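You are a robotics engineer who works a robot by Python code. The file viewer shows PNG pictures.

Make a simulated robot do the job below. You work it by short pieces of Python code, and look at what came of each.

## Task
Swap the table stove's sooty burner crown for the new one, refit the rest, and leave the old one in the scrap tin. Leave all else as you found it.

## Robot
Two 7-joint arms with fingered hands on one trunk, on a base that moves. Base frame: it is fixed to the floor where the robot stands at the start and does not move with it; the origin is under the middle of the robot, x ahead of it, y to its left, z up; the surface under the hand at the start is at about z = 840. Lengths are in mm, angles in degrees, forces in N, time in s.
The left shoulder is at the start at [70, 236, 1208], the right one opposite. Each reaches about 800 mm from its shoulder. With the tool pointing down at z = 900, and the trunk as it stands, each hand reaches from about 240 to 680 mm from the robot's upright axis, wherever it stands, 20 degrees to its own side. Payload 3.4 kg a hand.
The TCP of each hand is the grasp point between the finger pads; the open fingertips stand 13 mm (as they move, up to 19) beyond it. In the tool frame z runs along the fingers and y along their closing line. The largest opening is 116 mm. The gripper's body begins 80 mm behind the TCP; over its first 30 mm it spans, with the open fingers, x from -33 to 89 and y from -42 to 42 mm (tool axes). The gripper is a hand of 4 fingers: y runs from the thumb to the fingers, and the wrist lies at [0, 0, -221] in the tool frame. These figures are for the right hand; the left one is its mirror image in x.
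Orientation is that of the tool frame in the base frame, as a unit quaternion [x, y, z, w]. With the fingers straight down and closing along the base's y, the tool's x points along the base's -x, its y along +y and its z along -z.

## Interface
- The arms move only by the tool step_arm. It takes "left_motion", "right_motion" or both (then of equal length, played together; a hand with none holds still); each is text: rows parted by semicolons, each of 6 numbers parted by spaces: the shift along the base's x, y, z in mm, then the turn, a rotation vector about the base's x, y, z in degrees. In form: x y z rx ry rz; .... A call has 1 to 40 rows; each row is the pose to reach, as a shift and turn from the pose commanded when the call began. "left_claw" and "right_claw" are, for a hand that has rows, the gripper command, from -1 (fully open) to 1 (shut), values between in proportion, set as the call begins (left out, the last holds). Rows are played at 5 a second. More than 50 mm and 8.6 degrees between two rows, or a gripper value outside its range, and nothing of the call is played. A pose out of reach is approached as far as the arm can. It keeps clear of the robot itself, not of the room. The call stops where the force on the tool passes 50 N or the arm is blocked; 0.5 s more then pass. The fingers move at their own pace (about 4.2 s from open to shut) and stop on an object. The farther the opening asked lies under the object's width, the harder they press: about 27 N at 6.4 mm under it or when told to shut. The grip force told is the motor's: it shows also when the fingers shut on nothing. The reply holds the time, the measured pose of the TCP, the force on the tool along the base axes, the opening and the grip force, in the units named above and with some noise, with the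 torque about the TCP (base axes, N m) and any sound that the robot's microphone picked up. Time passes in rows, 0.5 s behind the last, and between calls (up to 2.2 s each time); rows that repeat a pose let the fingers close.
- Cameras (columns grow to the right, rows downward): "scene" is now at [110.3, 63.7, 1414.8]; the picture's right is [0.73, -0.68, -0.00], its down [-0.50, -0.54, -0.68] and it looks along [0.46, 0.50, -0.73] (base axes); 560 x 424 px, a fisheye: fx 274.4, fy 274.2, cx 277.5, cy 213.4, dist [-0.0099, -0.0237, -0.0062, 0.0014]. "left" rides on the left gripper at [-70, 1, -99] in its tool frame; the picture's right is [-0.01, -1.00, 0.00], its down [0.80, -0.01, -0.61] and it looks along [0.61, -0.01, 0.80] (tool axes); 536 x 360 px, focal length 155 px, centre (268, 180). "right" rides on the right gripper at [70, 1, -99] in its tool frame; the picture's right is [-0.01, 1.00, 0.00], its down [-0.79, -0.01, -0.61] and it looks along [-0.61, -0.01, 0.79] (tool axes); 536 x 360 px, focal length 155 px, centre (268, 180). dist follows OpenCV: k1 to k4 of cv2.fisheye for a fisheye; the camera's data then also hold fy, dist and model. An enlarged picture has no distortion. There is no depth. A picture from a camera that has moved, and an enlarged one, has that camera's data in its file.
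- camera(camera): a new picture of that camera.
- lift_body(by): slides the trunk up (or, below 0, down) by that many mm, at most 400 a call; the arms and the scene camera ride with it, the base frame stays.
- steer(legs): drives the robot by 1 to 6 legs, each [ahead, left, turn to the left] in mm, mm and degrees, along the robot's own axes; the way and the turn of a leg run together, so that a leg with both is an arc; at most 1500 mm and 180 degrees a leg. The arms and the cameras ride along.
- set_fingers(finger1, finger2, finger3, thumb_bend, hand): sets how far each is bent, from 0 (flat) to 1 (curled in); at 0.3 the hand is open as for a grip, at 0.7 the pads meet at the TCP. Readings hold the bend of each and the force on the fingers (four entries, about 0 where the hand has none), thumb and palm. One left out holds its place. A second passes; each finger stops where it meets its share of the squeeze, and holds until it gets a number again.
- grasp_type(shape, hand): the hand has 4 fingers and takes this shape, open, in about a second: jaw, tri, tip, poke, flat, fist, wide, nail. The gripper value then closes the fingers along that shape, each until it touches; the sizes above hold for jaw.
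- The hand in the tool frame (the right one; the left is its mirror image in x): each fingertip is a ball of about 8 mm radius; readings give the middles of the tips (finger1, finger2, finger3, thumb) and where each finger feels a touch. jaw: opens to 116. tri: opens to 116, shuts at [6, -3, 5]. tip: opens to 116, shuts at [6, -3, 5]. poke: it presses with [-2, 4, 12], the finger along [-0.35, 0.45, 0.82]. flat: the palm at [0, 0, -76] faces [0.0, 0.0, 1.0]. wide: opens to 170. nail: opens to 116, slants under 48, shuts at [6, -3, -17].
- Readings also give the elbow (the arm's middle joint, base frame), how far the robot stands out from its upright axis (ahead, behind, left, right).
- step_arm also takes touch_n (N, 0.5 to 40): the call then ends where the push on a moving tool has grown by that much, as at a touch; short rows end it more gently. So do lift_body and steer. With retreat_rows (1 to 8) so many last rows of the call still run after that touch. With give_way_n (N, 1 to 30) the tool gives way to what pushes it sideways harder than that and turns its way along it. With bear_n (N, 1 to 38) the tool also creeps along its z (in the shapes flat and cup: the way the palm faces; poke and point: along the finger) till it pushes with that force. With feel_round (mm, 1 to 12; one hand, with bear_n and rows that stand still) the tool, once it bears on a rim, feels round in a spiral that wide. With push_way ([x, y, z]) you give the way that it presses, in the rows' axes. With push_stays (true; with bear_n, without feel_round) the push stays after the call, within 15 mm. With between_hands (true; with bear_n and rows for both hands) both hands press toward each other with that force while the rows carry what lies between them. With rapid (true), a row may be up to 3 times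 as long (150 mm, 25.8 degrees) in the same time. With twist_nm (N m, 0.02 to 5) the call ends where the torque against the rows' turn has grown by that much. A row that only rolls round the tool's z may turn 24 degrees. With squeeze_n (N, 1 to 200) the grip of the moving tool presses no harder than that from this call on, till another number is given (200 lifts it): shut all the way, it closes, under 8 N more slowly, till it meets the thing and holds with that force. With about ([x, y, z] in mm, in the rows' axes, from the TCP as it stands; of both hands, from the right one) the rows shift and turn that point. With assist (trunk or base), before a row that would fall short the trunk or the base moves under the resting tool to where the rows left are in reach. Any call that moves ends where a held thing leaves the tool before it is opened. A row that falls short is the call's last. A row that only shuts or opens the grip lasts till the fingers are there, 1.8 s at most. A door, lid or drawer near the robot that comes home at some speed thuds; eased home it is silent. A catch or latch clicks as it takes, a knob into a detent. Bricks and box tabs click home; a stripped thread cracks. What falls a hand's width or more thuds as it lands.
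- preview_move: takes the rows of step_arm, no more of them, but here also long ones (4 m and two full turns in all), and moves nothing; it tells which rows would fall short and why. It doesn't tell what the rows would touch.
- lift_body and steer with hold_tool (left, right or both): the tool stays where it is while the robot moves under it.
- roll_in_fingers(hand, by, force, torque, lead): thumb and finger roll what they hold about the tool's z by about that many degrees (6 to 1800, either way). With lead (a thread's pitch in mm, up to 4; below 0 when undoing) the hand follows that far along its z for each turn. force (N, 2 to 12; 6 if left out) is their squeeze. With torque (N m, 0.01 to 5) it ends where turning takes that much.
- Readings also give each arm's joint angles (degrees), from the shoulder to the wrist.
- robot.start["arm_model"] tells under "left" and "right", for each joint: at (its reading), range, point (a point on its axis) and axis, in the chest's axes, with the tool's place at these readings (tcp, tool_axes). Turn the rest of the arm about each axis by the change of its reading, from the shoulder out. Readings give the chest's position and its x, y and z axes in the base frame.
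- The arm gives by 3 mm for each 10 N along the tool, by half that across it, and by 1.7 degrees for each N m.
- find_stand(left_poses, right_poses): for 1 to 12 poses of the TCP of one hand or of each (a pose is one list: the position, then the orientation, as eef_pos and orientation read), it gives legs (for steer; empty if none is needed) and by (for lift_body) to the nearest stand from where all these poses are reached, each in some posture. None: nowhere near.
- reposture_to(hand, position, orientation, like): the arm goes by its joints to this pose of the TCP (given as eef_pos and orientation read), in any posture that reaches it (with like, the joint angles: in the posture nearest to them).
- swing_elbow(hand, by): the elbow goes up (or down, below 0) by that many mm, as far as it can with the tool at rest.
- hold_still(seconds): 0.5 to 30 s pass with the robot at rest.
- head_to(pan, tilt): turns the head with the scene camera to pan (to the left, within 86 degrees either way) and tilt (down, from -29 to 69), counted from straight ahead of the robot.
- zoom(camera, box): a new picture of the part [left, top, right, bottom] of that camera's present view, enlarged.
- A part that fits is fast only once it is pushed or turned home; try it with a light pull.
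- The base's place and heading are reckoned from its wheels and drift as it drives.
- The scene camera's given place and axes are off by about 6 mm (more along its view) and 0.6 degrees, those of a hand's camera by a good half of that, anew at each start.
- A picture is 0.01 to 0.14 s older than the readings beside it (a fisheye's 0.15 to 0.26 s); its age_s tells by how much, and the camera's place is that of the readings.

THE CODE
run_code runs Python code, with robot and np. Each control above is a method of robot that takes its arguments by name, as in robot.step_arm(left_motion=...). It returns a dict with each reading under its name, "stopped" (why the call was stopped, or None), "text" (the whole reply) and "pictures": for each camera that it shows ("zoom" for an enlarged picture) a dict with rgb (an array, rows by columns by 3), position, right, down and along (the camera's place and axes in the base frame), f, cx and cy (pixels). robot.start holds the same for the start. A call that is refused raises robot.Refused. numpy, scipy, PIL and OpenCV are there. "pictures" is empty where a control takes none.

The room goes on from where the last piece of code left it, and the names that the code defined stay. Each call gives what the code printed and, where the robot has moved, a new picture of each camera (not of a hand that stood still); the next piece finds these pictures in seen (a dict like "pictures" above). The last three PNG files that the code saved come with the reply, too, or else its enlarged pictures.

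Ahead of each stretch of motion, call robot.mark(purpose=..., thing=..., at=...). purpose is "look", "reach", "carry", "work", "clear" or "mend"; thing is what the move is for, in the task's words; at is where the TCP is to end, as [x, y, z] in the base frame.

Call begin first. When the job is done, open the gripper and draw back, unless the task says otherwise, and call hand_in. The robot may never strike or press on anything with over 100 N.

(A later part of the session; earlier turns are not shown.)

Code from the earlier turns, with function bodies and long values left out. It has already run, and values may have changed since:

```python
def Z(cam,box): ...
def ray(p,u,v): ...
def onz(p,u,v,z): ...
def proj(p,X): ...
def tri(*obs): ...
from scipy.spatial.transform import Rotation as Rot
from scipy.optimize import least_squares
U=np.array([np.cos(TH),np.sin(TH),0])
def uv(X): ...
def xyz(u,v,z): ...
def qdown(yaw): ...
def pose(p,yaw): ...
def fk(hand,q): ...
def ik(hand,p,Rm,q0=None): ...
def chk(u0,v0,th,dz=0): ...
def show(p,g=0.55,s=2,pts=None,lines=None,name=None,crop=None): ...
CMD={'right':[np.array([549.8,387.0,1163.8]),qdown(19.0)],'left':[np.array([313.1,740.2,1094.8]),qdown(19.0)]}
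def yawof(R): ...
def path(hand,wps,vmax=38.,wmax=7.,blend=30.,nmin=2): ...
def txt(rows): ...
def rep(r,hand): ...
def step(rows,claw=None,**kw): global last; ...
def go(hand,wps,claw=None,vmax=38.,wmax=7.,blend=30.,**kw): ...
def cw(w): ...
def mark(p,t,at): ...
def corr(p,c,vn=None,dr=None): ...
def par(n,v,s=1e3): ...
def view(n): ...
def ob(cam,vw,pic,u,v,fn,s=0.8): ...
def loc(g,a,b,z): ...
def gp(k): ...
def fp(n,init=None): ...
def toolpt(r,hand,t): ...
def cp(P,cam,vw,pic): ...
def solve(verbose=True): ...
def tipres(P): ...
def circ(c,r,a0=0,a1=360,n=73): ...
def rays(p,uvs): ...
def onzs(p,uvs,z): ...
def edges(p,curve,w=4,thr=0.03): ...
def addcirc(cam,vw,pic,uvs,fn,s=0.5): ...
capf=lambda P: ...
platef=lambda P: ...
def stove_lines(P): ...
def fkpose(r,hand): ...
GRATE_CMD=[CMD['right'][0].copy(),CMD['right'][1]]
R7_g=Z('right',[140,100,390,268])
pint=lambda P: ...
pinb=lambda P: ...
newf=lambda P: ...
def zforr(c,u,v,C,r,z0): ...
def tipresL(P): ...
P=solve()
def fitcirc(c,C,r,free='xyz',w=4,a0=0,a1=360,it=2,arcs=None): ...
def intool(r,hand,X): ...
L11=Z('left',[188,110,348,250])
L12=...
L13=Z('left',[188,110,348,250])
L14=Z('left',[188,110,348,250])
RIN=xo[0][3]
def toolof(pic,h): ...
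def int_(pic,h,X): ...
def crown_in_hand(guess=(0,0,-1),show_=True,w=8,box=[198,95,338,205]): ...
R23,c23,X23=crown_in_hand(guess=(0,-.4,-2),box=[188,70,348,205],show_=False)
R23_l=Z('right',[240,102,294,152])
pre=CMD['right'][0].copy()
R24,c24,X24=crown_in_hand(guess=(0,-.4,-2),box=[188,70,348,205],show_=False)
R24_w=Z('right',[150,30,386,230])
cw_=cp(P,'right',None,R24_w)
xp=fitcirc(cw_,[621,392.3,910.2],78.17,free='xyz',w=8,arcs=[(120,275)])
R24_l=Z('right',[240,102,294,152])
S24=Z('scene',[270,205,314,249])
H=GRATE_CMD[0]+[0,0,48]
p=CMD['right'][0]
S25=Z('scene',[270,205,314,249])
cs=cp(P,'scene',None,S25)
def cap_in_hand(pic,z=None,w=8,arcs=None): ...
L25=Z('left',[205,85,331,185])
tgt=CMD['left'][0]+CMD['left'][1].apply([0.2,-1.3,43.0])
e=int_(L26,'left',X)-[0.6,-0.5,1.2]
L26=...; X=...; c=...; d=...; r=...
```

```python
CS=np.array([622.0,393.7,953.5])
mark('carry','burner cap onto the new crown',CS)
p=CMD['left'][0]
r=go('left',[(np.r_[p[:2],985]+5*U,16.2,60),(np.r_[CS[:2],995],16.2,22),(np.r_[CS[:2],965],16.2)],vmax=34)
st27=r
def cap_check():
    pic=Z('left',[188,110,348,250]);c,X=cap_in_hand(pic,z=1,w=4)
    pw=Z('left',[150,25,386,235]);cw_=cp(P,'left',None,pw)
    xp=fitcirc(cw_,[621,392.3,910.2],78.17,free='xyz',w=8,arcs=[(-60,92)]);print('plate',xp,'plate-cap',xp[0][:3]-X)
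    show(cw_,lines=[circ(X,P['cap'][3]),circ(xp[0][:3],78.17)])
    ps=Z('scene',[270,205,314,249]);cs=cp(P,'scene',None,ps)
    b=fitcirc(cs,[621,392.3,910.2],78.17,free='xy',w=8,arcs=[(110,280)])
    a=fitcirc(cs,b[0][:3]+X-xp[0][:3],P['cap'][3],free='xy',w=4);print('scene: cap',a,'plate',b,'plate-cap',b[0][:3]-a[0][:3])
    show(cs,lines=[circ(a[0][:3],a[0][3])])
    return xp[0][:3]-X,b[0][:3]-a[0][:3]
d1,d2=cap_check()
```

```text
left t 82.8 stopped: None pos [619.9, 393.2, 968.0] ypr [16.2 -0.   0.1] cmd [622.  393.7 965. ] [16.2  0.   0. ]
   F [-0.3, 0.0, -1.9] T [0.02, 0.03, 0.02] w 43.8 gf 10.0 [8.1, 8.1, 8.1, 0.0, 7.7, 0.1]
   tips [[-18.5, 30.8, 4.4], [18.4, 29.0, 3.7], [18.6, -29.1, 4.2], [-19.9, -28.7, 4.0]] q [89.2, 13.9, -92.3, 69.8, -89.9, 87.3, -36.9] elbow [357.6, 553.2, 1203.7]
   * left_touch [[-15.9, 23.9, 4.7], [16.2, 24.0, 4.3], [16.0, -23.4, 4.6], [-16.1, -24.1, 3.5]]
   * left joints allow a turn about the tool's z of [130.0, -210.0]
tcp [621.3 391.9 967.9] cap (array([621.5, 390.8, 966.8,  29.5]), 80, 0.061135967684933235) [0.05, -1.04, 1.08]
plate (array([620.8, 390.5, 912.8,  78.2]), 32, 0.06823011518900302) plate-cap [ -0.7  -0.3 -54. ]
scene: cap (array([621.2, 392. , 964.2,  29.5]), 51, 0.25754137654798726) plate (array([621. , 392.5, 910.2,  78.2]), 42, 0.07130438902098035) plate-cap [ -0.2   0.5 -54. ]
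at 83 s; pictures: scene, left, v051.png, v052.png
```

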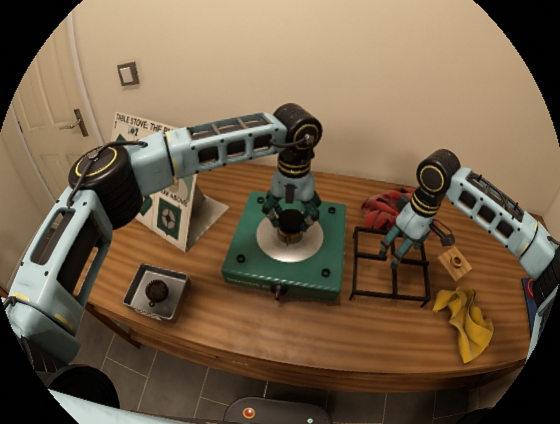

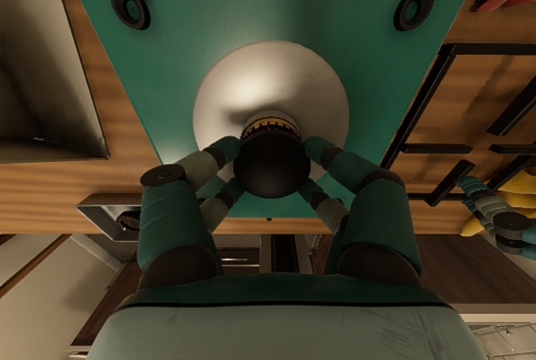

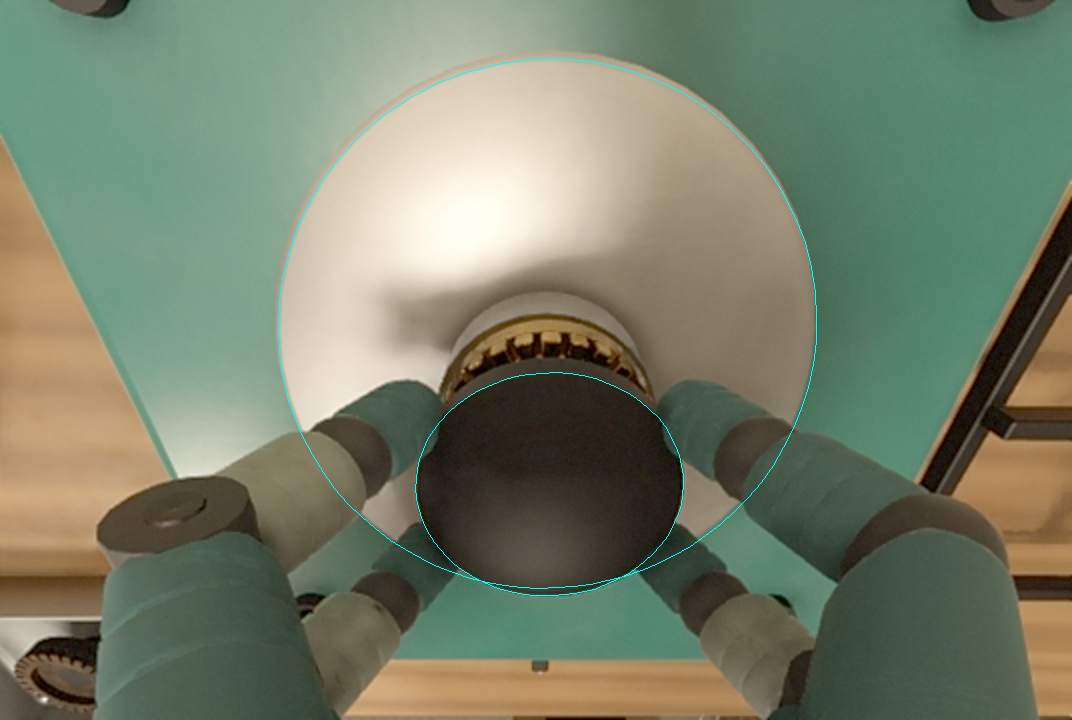

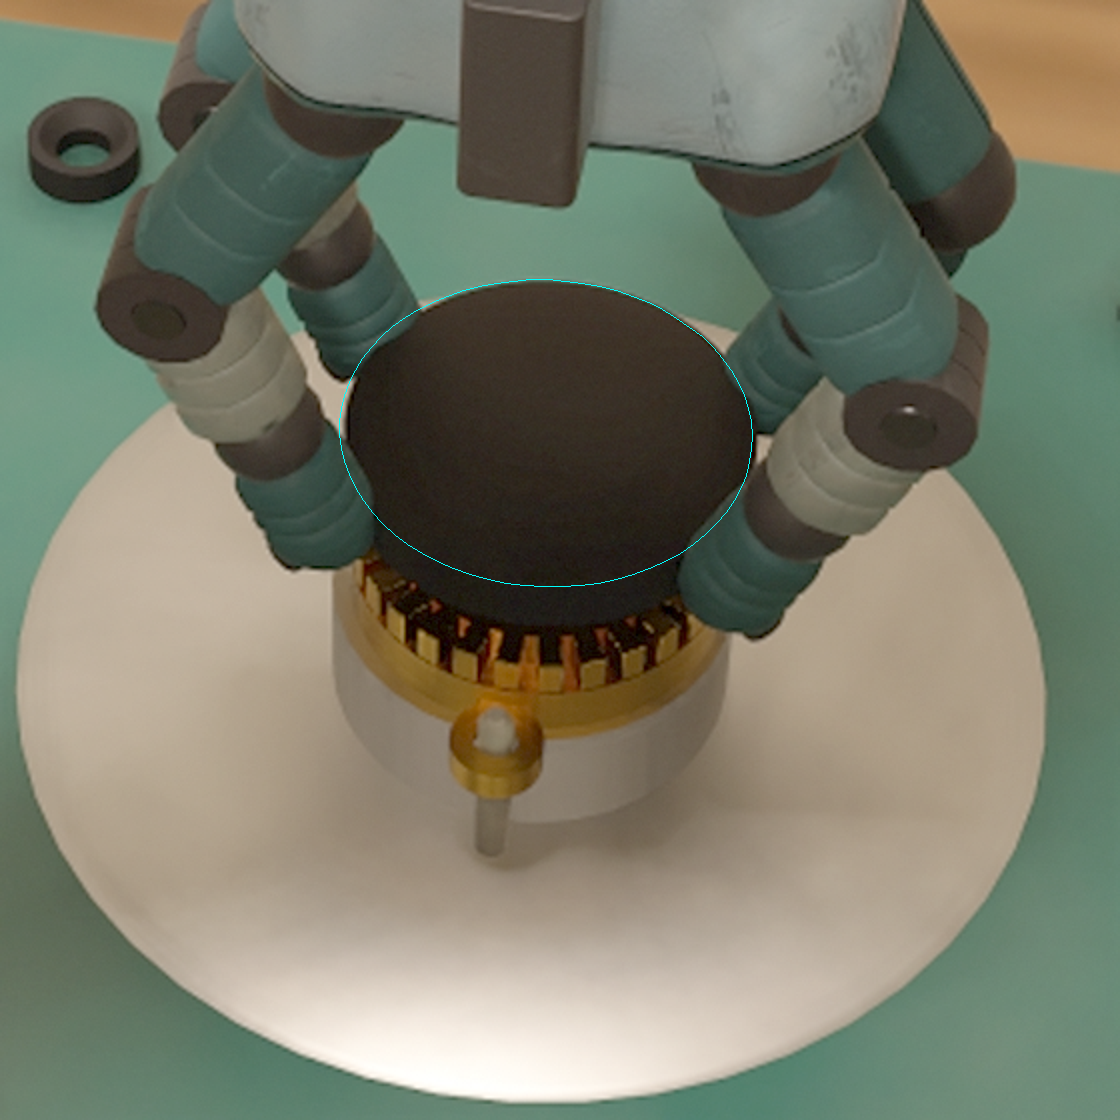

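```python
def chroma(pic):
    a=pic['rgb'].astype(float)+4;g=np.clip((a[...,1]-a[...,0])/(a[...,1]+a[...,0]),0,.25)
    q=dict(pic);q['rgb']=np.repeat((np.exp(5-4*g)-8)[...,None],3,2);return q
def plate_fit(c,arcs,w=8,free='xyz'):
    x=fitcirc(chroma(c),[621,392.3,910.2],78.17,free=free,w=w,arcs=arcs)
    y=fitcirc(c,x[0][:3],78.17,free=free,w=1.75,arcs=arcs,it=1);print('plate',x,y);return y[0][:3]
pw=Z('left',[150,25,386,235]);c,X=cap_in_hand(pw,z=1,w=3)
Xp=plate_fit(c,[(-85,117)]);print(Xp-X)
show(c,lines=[circ(X,P['cap'][3]),circ(Xp,78.17),circ(Xp,30,-30,60),circ(Xp+[0,0,20.1],30,-30,60)])
pic=Z('left',[208,95,328,205]);c,X=cap_in_hand(pic,z=1,w=3)
show(c,lines=[circ(Xp,30,-30,60),circ(Xp+[0,0,20.1],30,-30,60),circ(Xp+[0.3,-0.5,34.3],27.5,-30,60)])
ps=Z('scene',[270,205,314,249]);cs=cp(P,'scene',None,ps)
b=plate_fit(cs,[(110,280)],free='xy');a=fitcirc(cs,b+X-Xp,P['cap'][3],free='xy',w=6,arcs=[(-25,60),(105,115),(-70,-55)]);print(a,b-a[0][:3])
```

```text
tcp [621.3 391.9 967.9] cap (array([621.4, 390.8, 966.7,  29.5]), 79, 0.08492037007503939) [0.13, -1.02, 1.21]
plate (array([622.2, 391.6, 912.7,  78.2]), 48, 0.07433542365451729) (array([622. , 391.5, 911.9,  78.2]), 29, 0.05104957707581548)
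[  0.6   0.6 -54.7]
tcp [621.3 391.9 967.9] cap (array([621.6, 390.9, 966.9,  29.5]), 77, 0.0451829881243313) [0.01, -1.05, 0.99]
plate (array([620.7, 392.5, 910.2,  78.2]), 42, 0.07902422175386192) (array([621. , 392.5, 910.2,  78.2]), 42, 0.04592480470669358)
(array([620.3, 390.9, 965.2,  29.5]), 29, 0.053347224117871406) [  0.7   1.6 -55. ]
at 83 s; pictures: v053.png, v054.png
```

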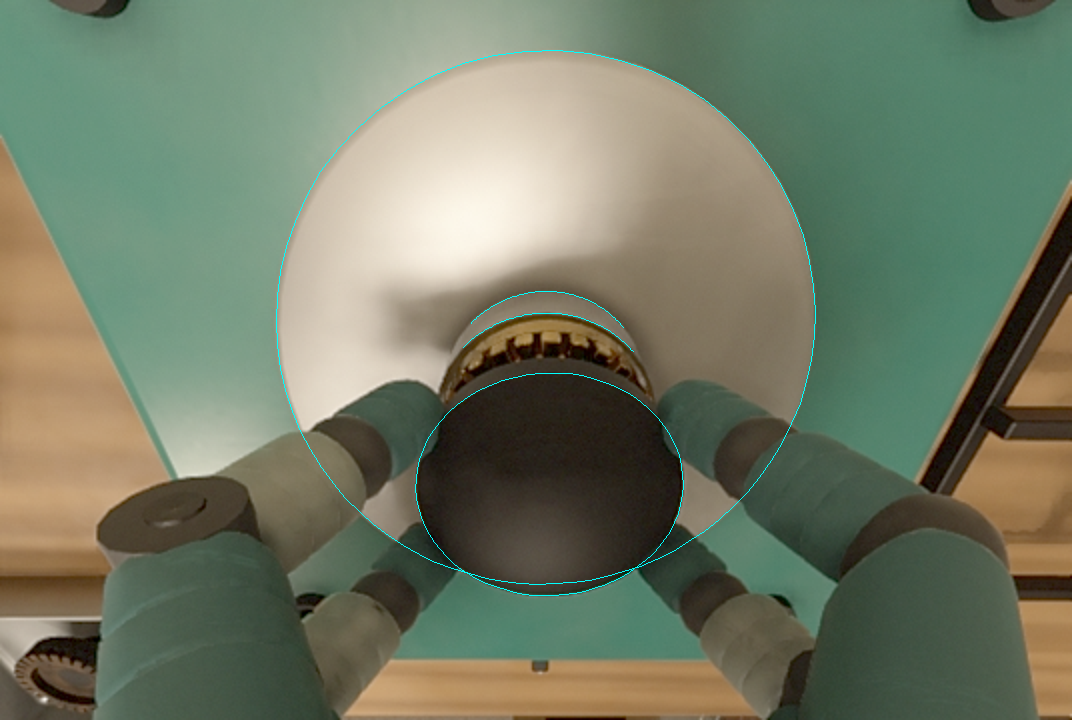

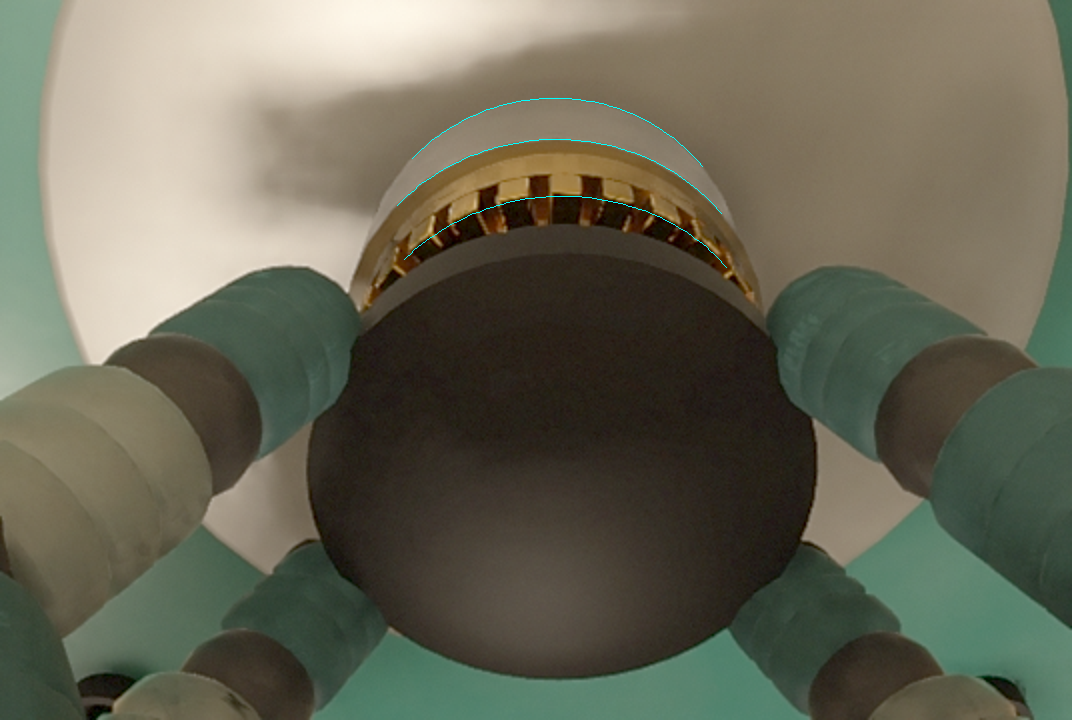

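```python
mark('work','burner cap onto the new crown',CS)
pre=CMD['left'][0].copy()
r=step({'left':[[0.6,-0.2,-z,0,0,0] for z in (2,4.5,6.5,8,9.5,11,12.5,13.5,14.5,15.5,16.5,17.5)]},touch_n=4)
CMD['left']=[np.r_[pre[:2]+[.6,-.2],CMD['left'][0][2]],qdown(16.2)]
st28=r
pw=Z('left',[150,25,386,235]);c,X=cap_in_hand(pw,z=1,w=3)
Xp=plate_fit(c,[(-80,112)]);print(Xp-X)
show(c,lines=[circ(X,P['cap'][3]),circ(Xp,78.17)])
ps=Z('scene',[270,205,314,249]);cs=cp(P,'scene',None,ps);show(cs,lines=[circ(*capf(P))])
```

```text
left t 85.3 stopped: stopped in row 10 (left hand): the force on the tool changed by as much as was asked; the commanded pose now lies on the row's line, as far along as the tool got pos [620.8, 393.5, 953.5] ypr [16.2 -0.   0.1] cmd [620.8 393.5 953.5] [16.2 -0.   0.1]
   F [-0.3, 0.0, -0.5] T [-0.02, 0.02, 0.0] w 43.8 gf 9.5 [8.6, 8.8, 8.6, 0.1, 8.2, 0.1]
   tips [[-18.5, 30.6, 3.8], [18.4, 29.0, 3.7], [18.6, -29.1, 4.2], [-19.9, -28.7, 4.0]] q [88.0, 13.6, -92.9, 69.2, -90.6, 86.1, -37.2] elbow [359.7, 547.5, 1195.7]
   * left_touch [[-15.9, 24.9, 4.0], [16.1, 24.4, 4.0], [15.6, -24.4, 4.3], [-15.7, -25.2, 4.5]]
   * left joints allow a turn about the tool's z of [130.0, -210.0]
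   * stopped in row 10 (left hand) the force on the tool changed by as much as was asked; the commanded pose now lies on the row's line, as far along as the tool got
tcp [622.3 391.8 953.8] cap (array([622.4, 390.7, 952.6,  29.5]), 80, 0.014227184069284249) [0.13, -1.14, 1.16]
plate (array([622.7, 391.2, 911.2,  78.2]), 48, 0.009236571849065456) (array([622.5, 391. , 910.7,  78.2]), 37, 0.05017705496422309)
[  0.    0.4 -41.9]
at 85 s; pictures: scene, left, v055.png, v056.png
```

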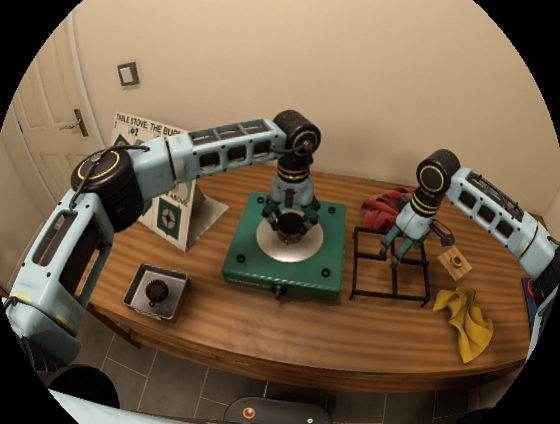

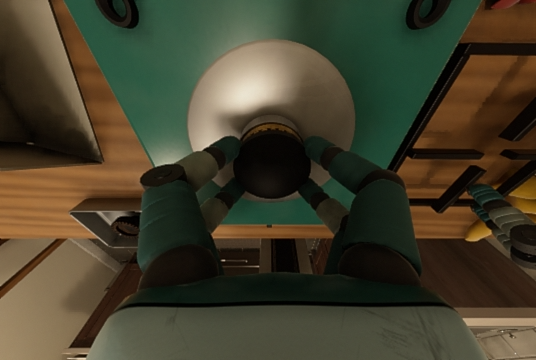

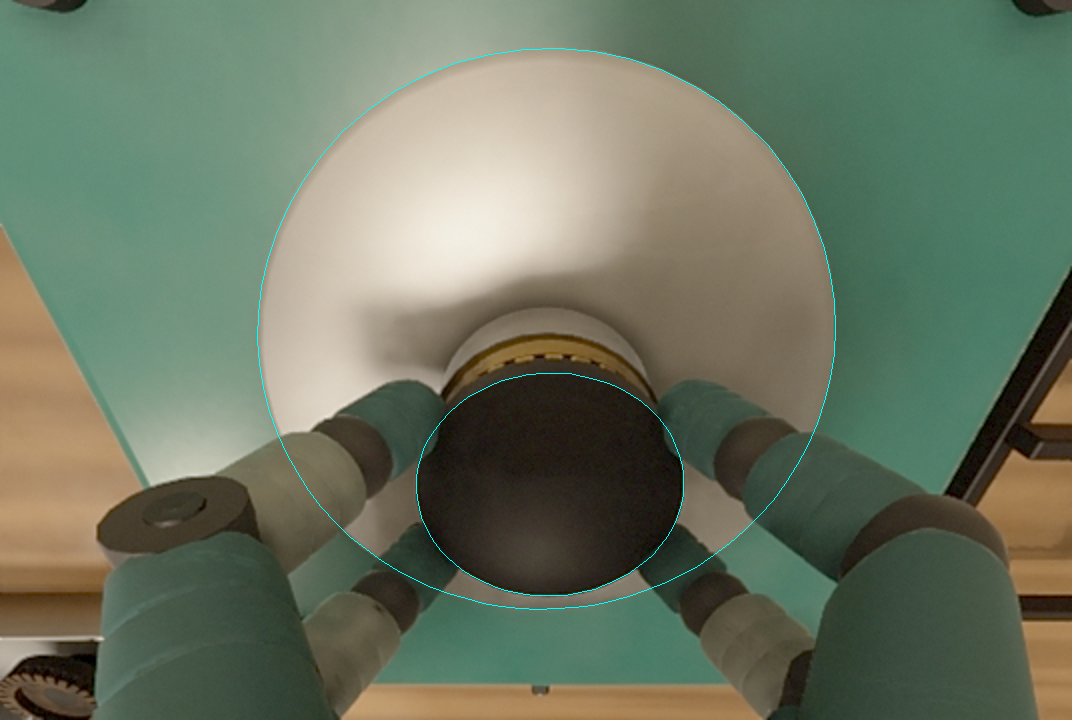

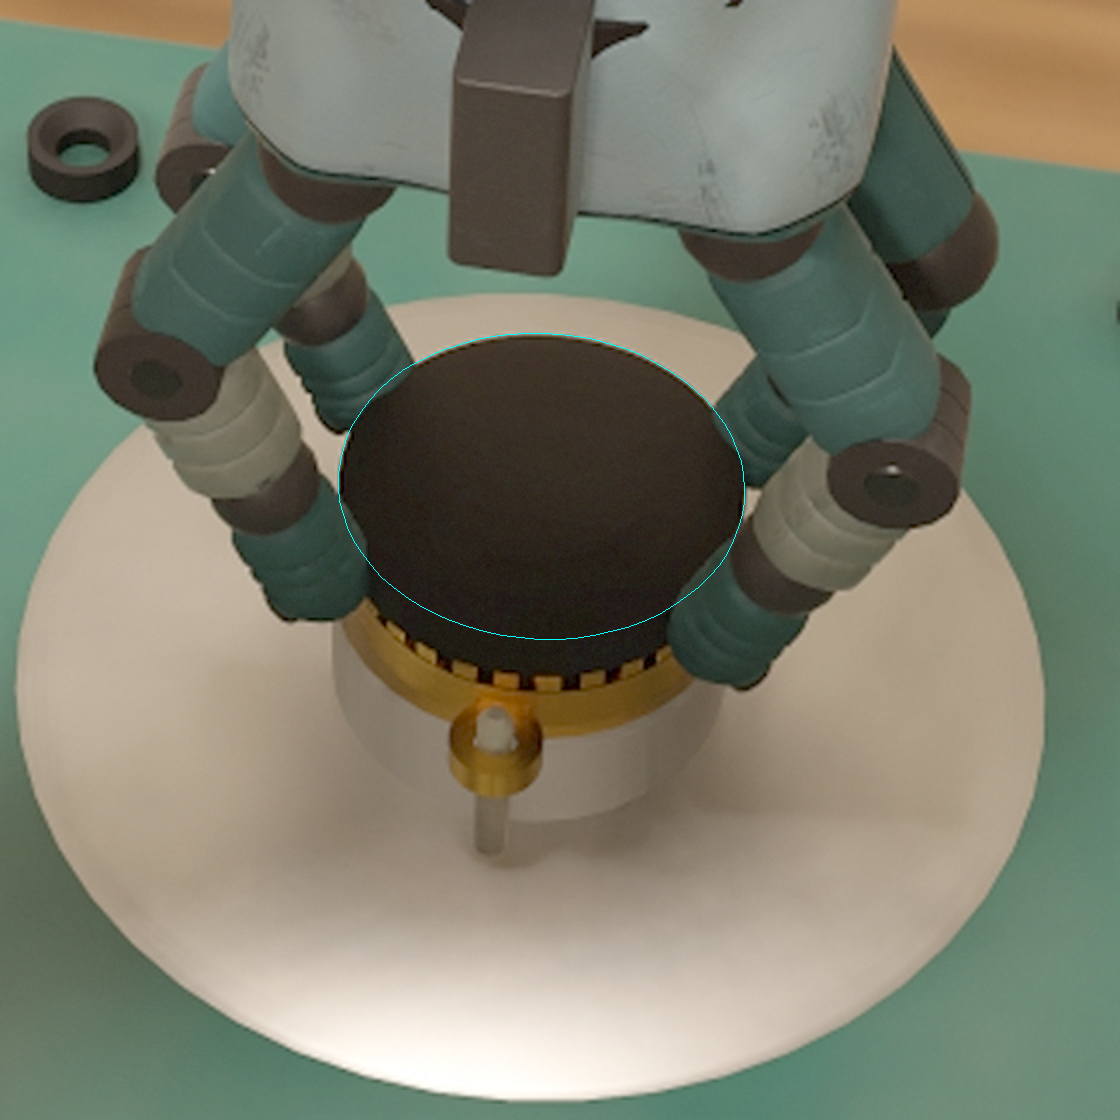

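```python
H=xyz(505,440,1040)
mark('clear','burner cap',H)
r=step({'left':[[0,0,0,0,0,0]]},{'left':cw(62)})
p=CMD['left'][0]
r=go('left',[(np.r_[p[:2],1005],16.2,28),(H,16.2)],claw=cw(100),vmax=38)
S29=Z('scene',[270,205,314,249]);cs=cp(P,'scene',None,S29);show(S29,g=.7)
print(fitcirc(cs,P['cap'][:3],P['cap'][3],free='xyr',w=4),plate_fit(cs,[(0,360)],free='xy'))
mark('reach','grate (pan support)',GRATE_CMD[0])
r=go('right',[(GRATE_CMD[0]+[0,0,0.3],60.9)],vmax=18)
st30=r
R30_g=Z('right',[140,100,390,268]);show(R30_g);show(R7_g)
```

```text
left t 86.4 stopped: None pos [620.0, 393.2, 954.7] ypr [16.2 -0.   0.1] cmd [622.6 393.5 953.5] [16.2  0.   0. ]
   F [-0.5, -0.3, -0.5] T [0.01, 0.0, -0.02] w 61.9 gf 0.0 [0.0, 0.0, 0.0, 0.0, 0.0, 0.1]
   tips [[-19.4, 39.4, 5.2], [19.0, 39.4, 4.7], [18.6, -39.0, 3.6], [-19.0, -40.3, 3.6]] q [88.0, 13.8, -93.0, 69.4, -90.7, 86.0, -37.2] elbow [354.7, 554.8, 1200.1]
   * left_mean force [0.59, -0.25, 0.31]
   * right_mean force [0.17, -0.02, -0.11]
   * left joints allow a turn about the tool's z of [130.0, -210.0]
left t 90.0 stopped: None pos [355.8, 567.3, 1040.0] ypr [16.2  0.   0. ] cmd [ 357.3  566.6 1040. ] [16.2  0.   0. ]
   F [0.4, -0.6, 0.9] T [0.01, 0.0, -0.01] w 98.9 gf 0.1 [0.1, 0.0, 0.0, 0.1, 0.0, 0.0]
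   tips [[-19.0, 57.7, 5.0], [18.5, 56.5, 4.7], [19.2, -58.5, 3.6], [-19.1, -58.1, 3.6]] q [94.5, 82.8, -83.4, 133.1, -82.0, 97.6, -42.0] elbow [82.9, 699.3, 1217.2]
   * left joints allow a turn about the tool's z of [130.0, -210.0]
plate (array([621. , 392.5, 910.2,  78.2]), 90, 0.1466049293112377) (array([620.9, 392.4, 910.2,  78.2]), 90, 0.049907711681221656)
(array([620.6, 392.1, 952.4,  29.5]), 86, 0.012901608986760849) [620.9 392.4 910.2]
right t 91.4 stopped: None pos [673.6, 142.6, 890.8] ypr [60.9  0.2 -0. ] cmd [675.1 142.7 892.4] [60.9  0.   0. ]
   F [-0.7, 0.4, -0.1] T [0.04, -0.01, -0.02] w 72.6 gf 0.1 [0.0, 0.0, 0.0, 0.0, 0.0, 0.0]
   tips [[18.9, 44.5, 5.3], [-18.9, 44.9, 5.1], [-18.5, -44.5, 5.0], [19.5, -43.7, 5.5]] q [74.8, 45.3, -86.1, 90.6, 79.2, -83.2, -86.3] elbow [518.0, -117.0, 1153.0]
   * right joints allow a turn about the tool's z of [260.0, -80.0]
at 91 s; pictures: scene, right, left, v057.png, v058.png, v059.png
```

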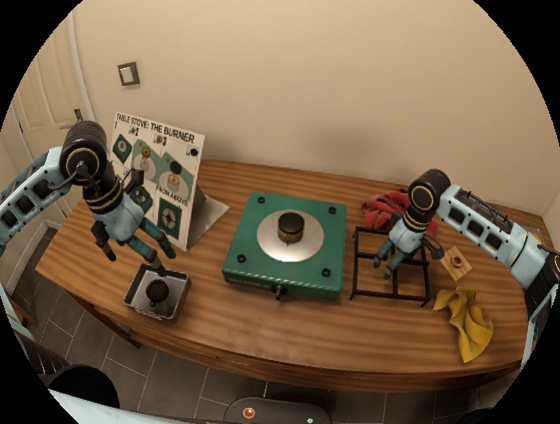

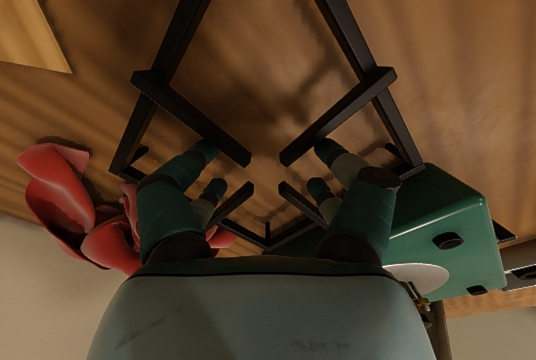

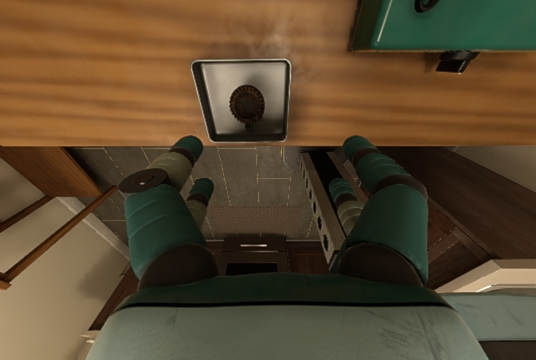

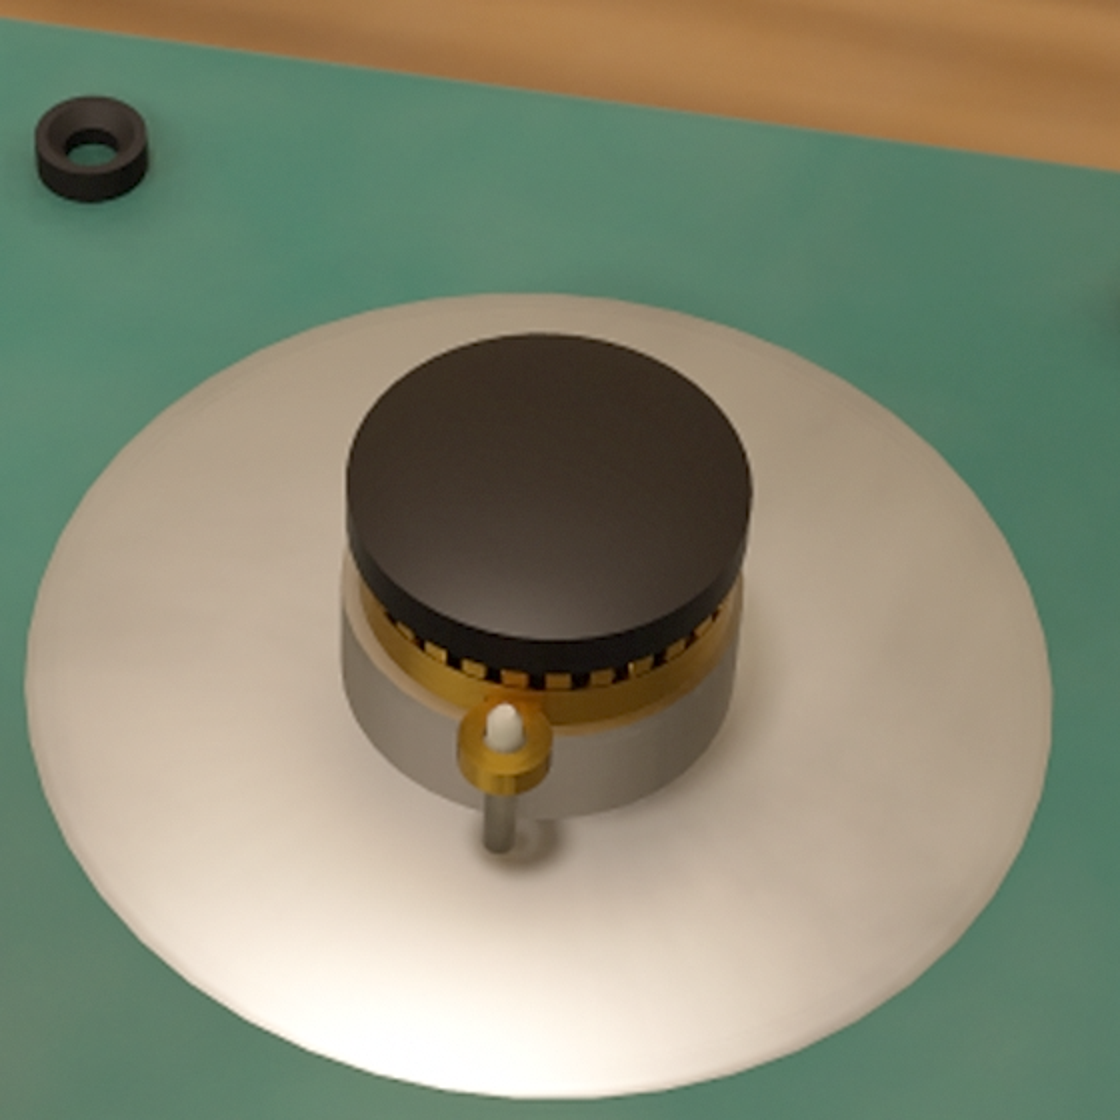

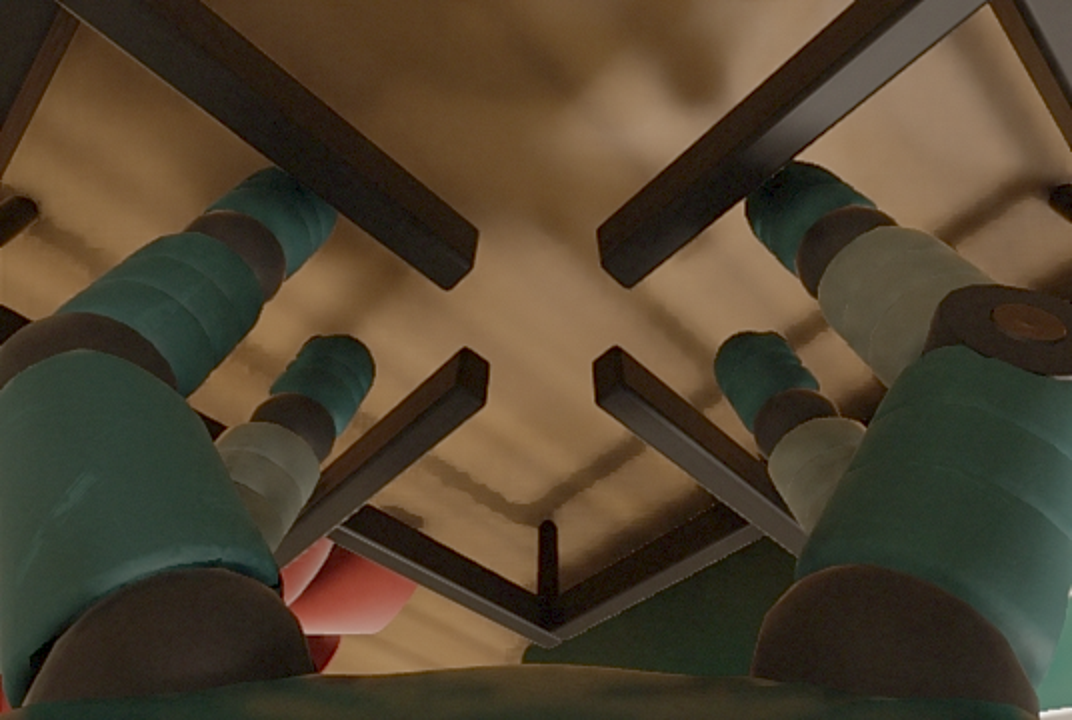

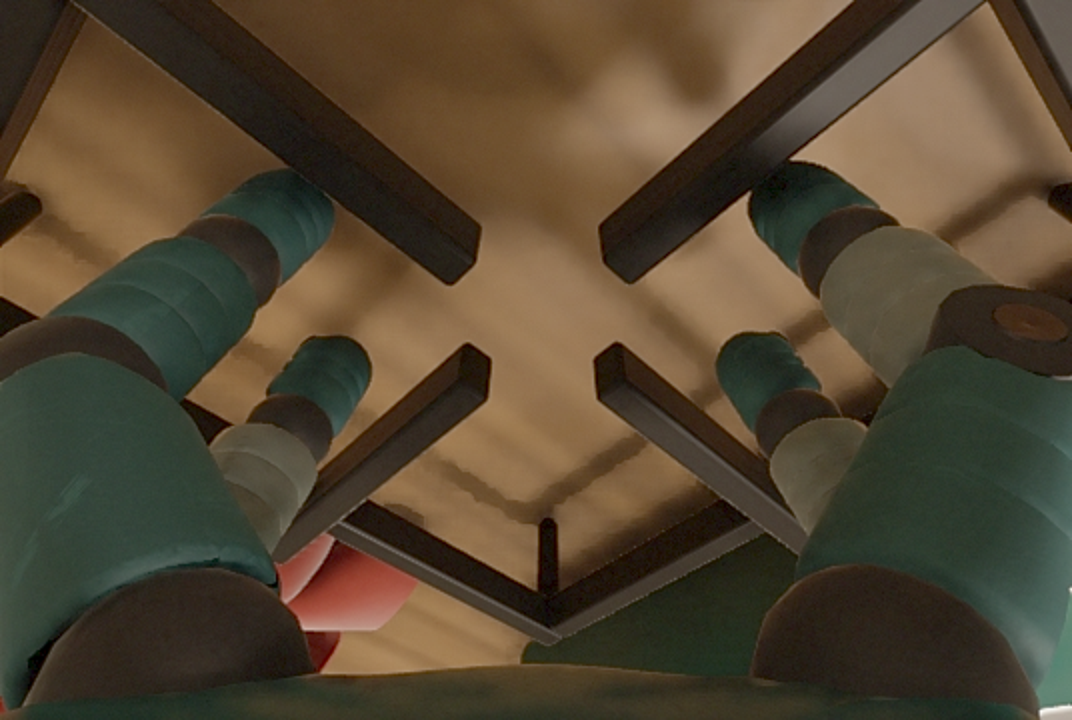

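```python
r=step({'right':[[0.4,0.1,0.7,0,0,0]]*5},{'right':cw(40)},squeeze_n=27)
st31=r;ff=r['right_finger forces']
if min(ff[0],ff[1],ff[2],ff[4])>15 and not r['stopped']:
    GS=np.array([622.0,393.3,964.5])
    mark('carry','grate (pan support) back onto the stove',GS)
    p=CMD['right'][0]
    r=go('right',[(np.r_[p[:2],1015],60.9,28),(np.r_[GS[:2],1012],61.0,20),(np.r_[GS[:2],977],61.0)],vmax=30)
    st32=r
    R32_g=Z('right',[140,100,390,268]);show(R32_g)
    R32_w=Z('right',[100,40,440,268]);show(R32_w)
    S32=Z('scene',[220,160,360,300]);show(S32)
```

```text
right t 93.1 stopped: None pos [674.0, 142.9, 891.2] ypr [60.8  0.   0.2] cmd [675.5 142.8 893.1] [60.9  0.   0. ]
   F [1.9, 0.5, -0.6] T [0.06, 0.04, -0.03] w 47.2 gf 27.0 [23.6, 22.5, 22.5, 0.1, 24.0, 0.0]
   tips [[18.9, 31.6, 3.6], [-19.3, 29.2, 3.6], [-19.2, -30.6, 4.1], [17.6, -31.7, 4.3]] q [74.8, 45.4, -86.0, 90.7, 79.3, -83.1, -86.3] elbow [516.1, -117.4, 1161.0]
   * left_mean force [-0.24, 0.08, -0.13]
   * right_mean force [2.09, 0.4, 0.33]
   * right_touch [[22.8, 28.3, 3.9], [-22.4, 25.6, 4.5], [-21.3, -27.1, 4.5], [20.6, -28.1, 4.3]]
   * right joints allow a turn about the tool's z of [260.0, -80.0]
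right t 97.7 stopped: None pos [622.2, 391.0, 976.4] ypr [60.8  0.1  0.1] cmd [622.  393.3 977. ] [61.  0.  0.]
   F [0.1, 0.0, -7.7] T [0.02, 0.01, -0.03] w 47.2 gf 27.0 [24.6, 24.2, 25.2, 0.0, 26.1, 0.0]
   tips [[18.9, 31.6, 3.6], [-19.3, 29.2, 3.6], [-19.2, -30.6, 4.1], [17.6, -31.7, 4.3]] q [85.0, -2.0, -83.4, 54.1, 81.9, -92.5, -76.3] elbow [510.9, 104.2, 1188.8]
   * right_touch [[22.3, 28.1, 4.1], [-21.7, 26.2, 3.5], [-21.8, -26.9, 3.9], [21.1, -27.8, 3.7]]
   * right joints allow a turn about the tool's z of [250.0, -90.0]
at 98 s; pictures: scene, right, v060.png, v061.png, v062.png
```

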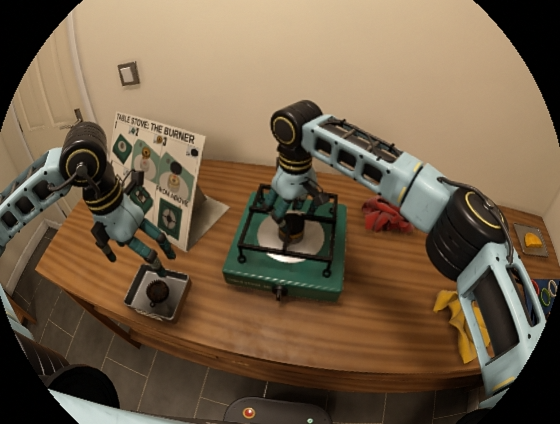

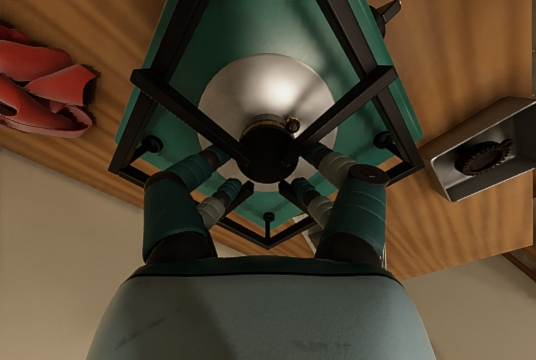

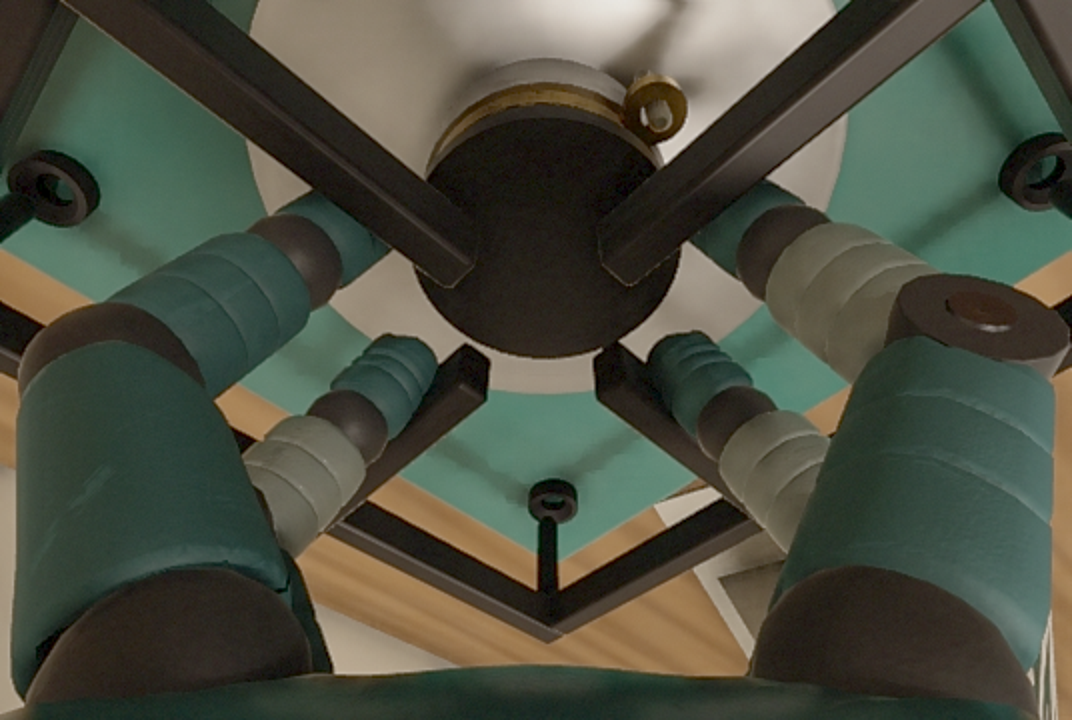

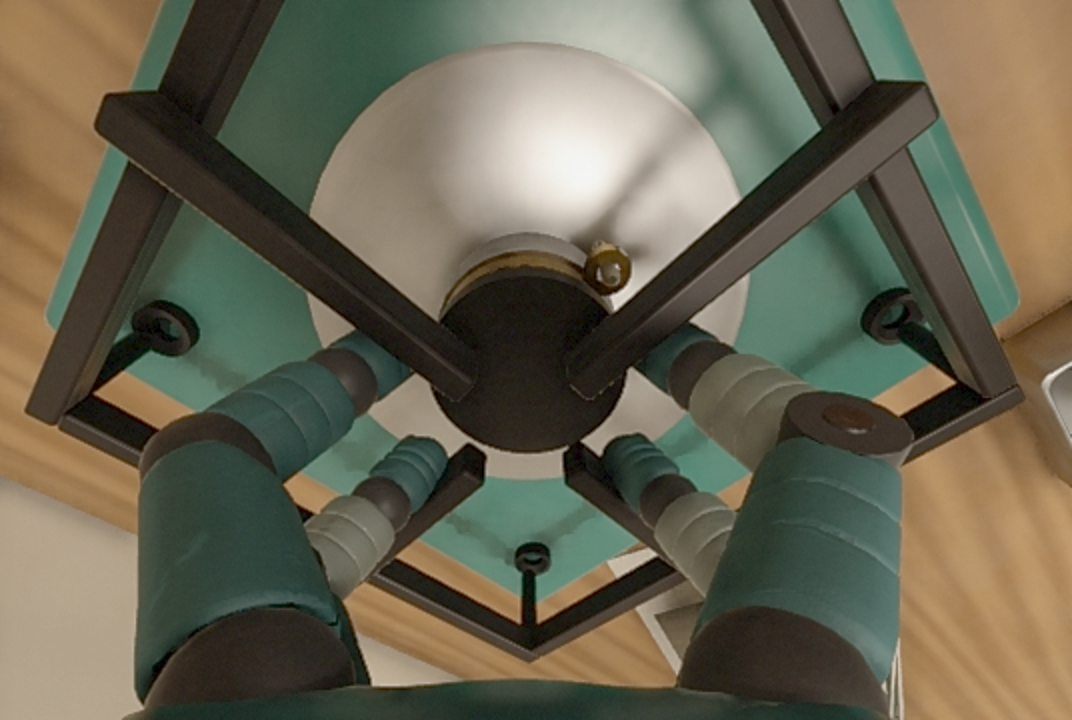

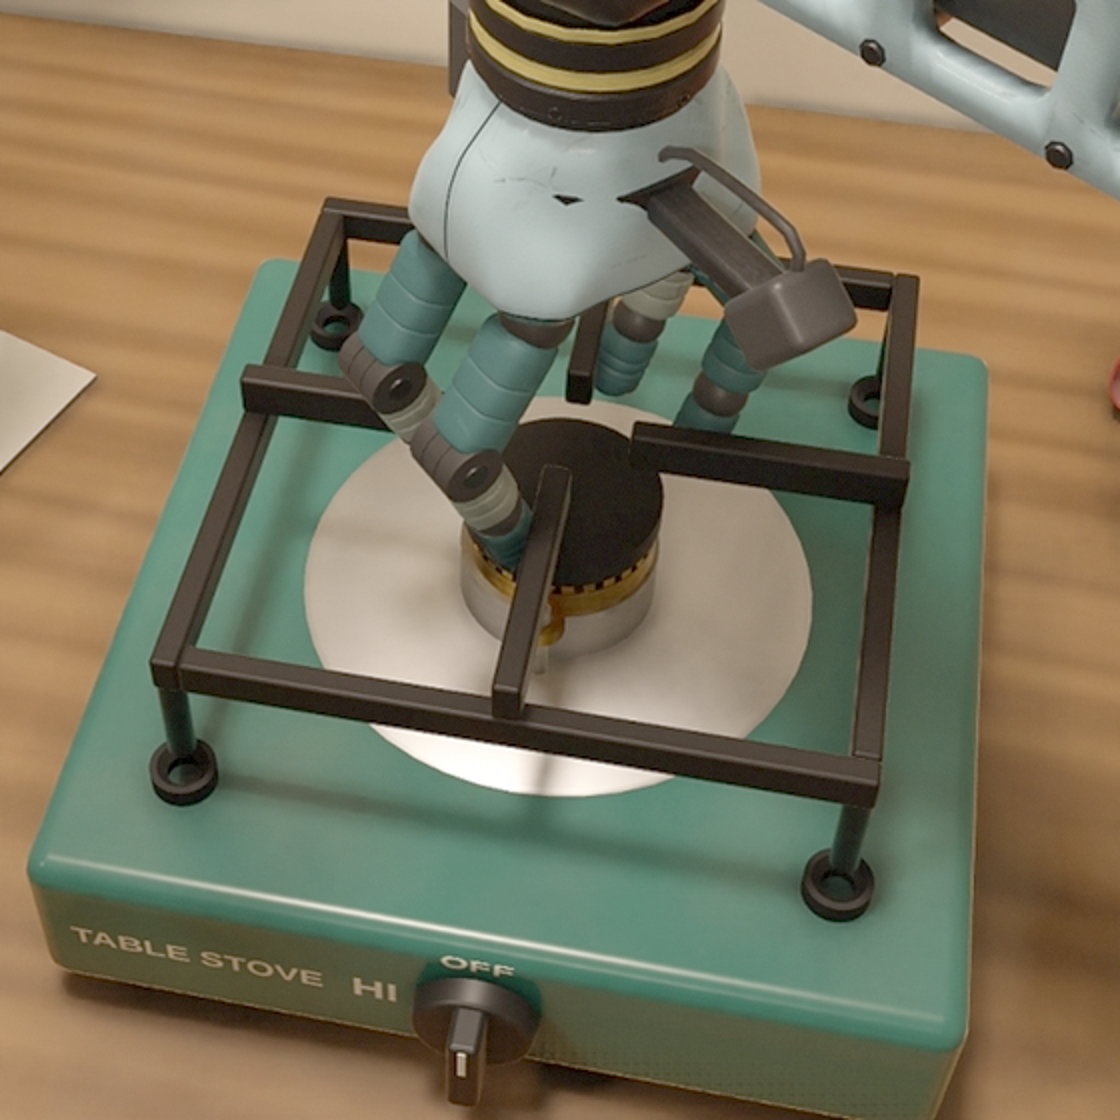

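```python
def rigid(obs):
    C=np.r_[P['stove'][:2],0]
    def f(x):
        R=Rot.from_euler('z',x[3],degrees=True)
        return np.concatenate([proj(c,C+R.apply(gp(k)(P)-C)+x[:3])-np.array(q)/2 for c,k,q in obs])
    o=least_squares(f,np.zeros(4));return np.round(o.x,2),round(float(np.sqrt((o.fun**2).mean())),2)
a=cp(P,'right',None,R32_w);b=cp(P,'right',None,R32_g);s=cp(P,'scene',None,S32)
g1=rigid([(a,'cBR',(24,411)),(a,'cFL',(1026,398)),(a,'cBL',(532,660)),(a,'oR',(100,133)),(a,'oF',(933,121)),(b,'iR',(461,276)),(b,'iF',(619,274))])
s1=rigid([(b,'sBL',(553,503)),(b,'sBR',(50,191)),(a,'sFL',(897,318))])
g2=rigid([(s,'cFL',(150,663)),(s,'cFR',(881,782)),(s,'cBR',(919,276)),(s,'cBL',(326,198))])
s2=rigid([(s,'sFL',(183,767)),(s,'sFR',(838,879)),(s,'sBL',(337,322))])
print(g1,s1,s1[0]-g1[0]);print(g2,s2,s2[0]-g2[0])
print(plate_fit(a,[(205,280),(165,180),(302,318)])-np.r_[P['stove'][:2],910.2])
```

```text
(array([ 1.1, -0.1, 12.3, -0.5]), 3.06) (array([-0.5, -1. , -1.1, -0.1]), 0.28) [ -1.6  -0.9 -13.4   0.4]
(array([ 1.3, -0.3, 11.9, -0.1]), 0.75) (array([ 0.7,  0.4, -1.4,  0.1]), 0.35) [ -0.7   0.7 -13.3   0.2]
plate (array([620.5, 391.9, 913.6,  78.2]), 17, 0.1003971264791943) (array([620.7, 392.2, 913.7,  78.2]), 15, 0.05184455261671417)
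[-0.5 -0.2  3.5]
at 98 s; pictures: none, as the robot has not moved
```

```python
mark('work','grate (pan support) into its four sockets',GS)
pre=CMD['right'][0].copy()
r=step({'right':[[-0.9,0.2,-z,0,0,0.3] for z in (1.5,4,6.5,8.5,10,11.5,12.7,13.7,14.7,15.7,16.7,17.7)]},touch_n=7)
CMD['right']=[np.r_[pre[:2]+[-.9,.2],CMD['right'][0][2]],qdown(61.3)]
st33=r
R33_g=Z('right',[140,100,390,268]);show(R33_g)
S33=Z('scene',[220,160,360,300]);show(S33)
```

```text
right t 100.5 stopped: stopped in row 11 (right hand): the force on the tool changed by as much as was asked; the commanded pose now lies on the row's line, as far along as the tool got pos [621.1, 392.0, 963.3] ypr [61.2  0.1  0.1] cmd [621.1 392.  963.3] [61.2  0.1  0.1]
   F [0.4, -0.9, -5.5] T [0.03, -0.02, -0.05] w 47.2 gf 27.0 [25.5, 24.9, 26.6, 0.0, 26.5, 0.0]
   tips [[19.1, 31.1, 3.8], [-19.3, 29.2, 3.6], [-19.2, -30.6, 4.1], [17.6, -31.7, 4.3]] q [83.7, -2.0, -83.7, 54.1, 81.1, -91.5, -76.6] elbow [509.8, 104.6, 1183.5]
   * right_touch [[21.4, 28.0, 3.7], [-21.7, 25.4, 4.2], [-22.5, -27.7, 3.7], [20.6, -28.0, 4.2]]
   * right joints allow a turn about the tool's z of [250.0, -90.0]
   * stopped in row 11 (right hand) the force on the tool changed by as much as was asked; the commanded pose now lies on the row's line, as far along as the tool got
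at 100 s; pictures: scene, right, v063.png, v064.png
```

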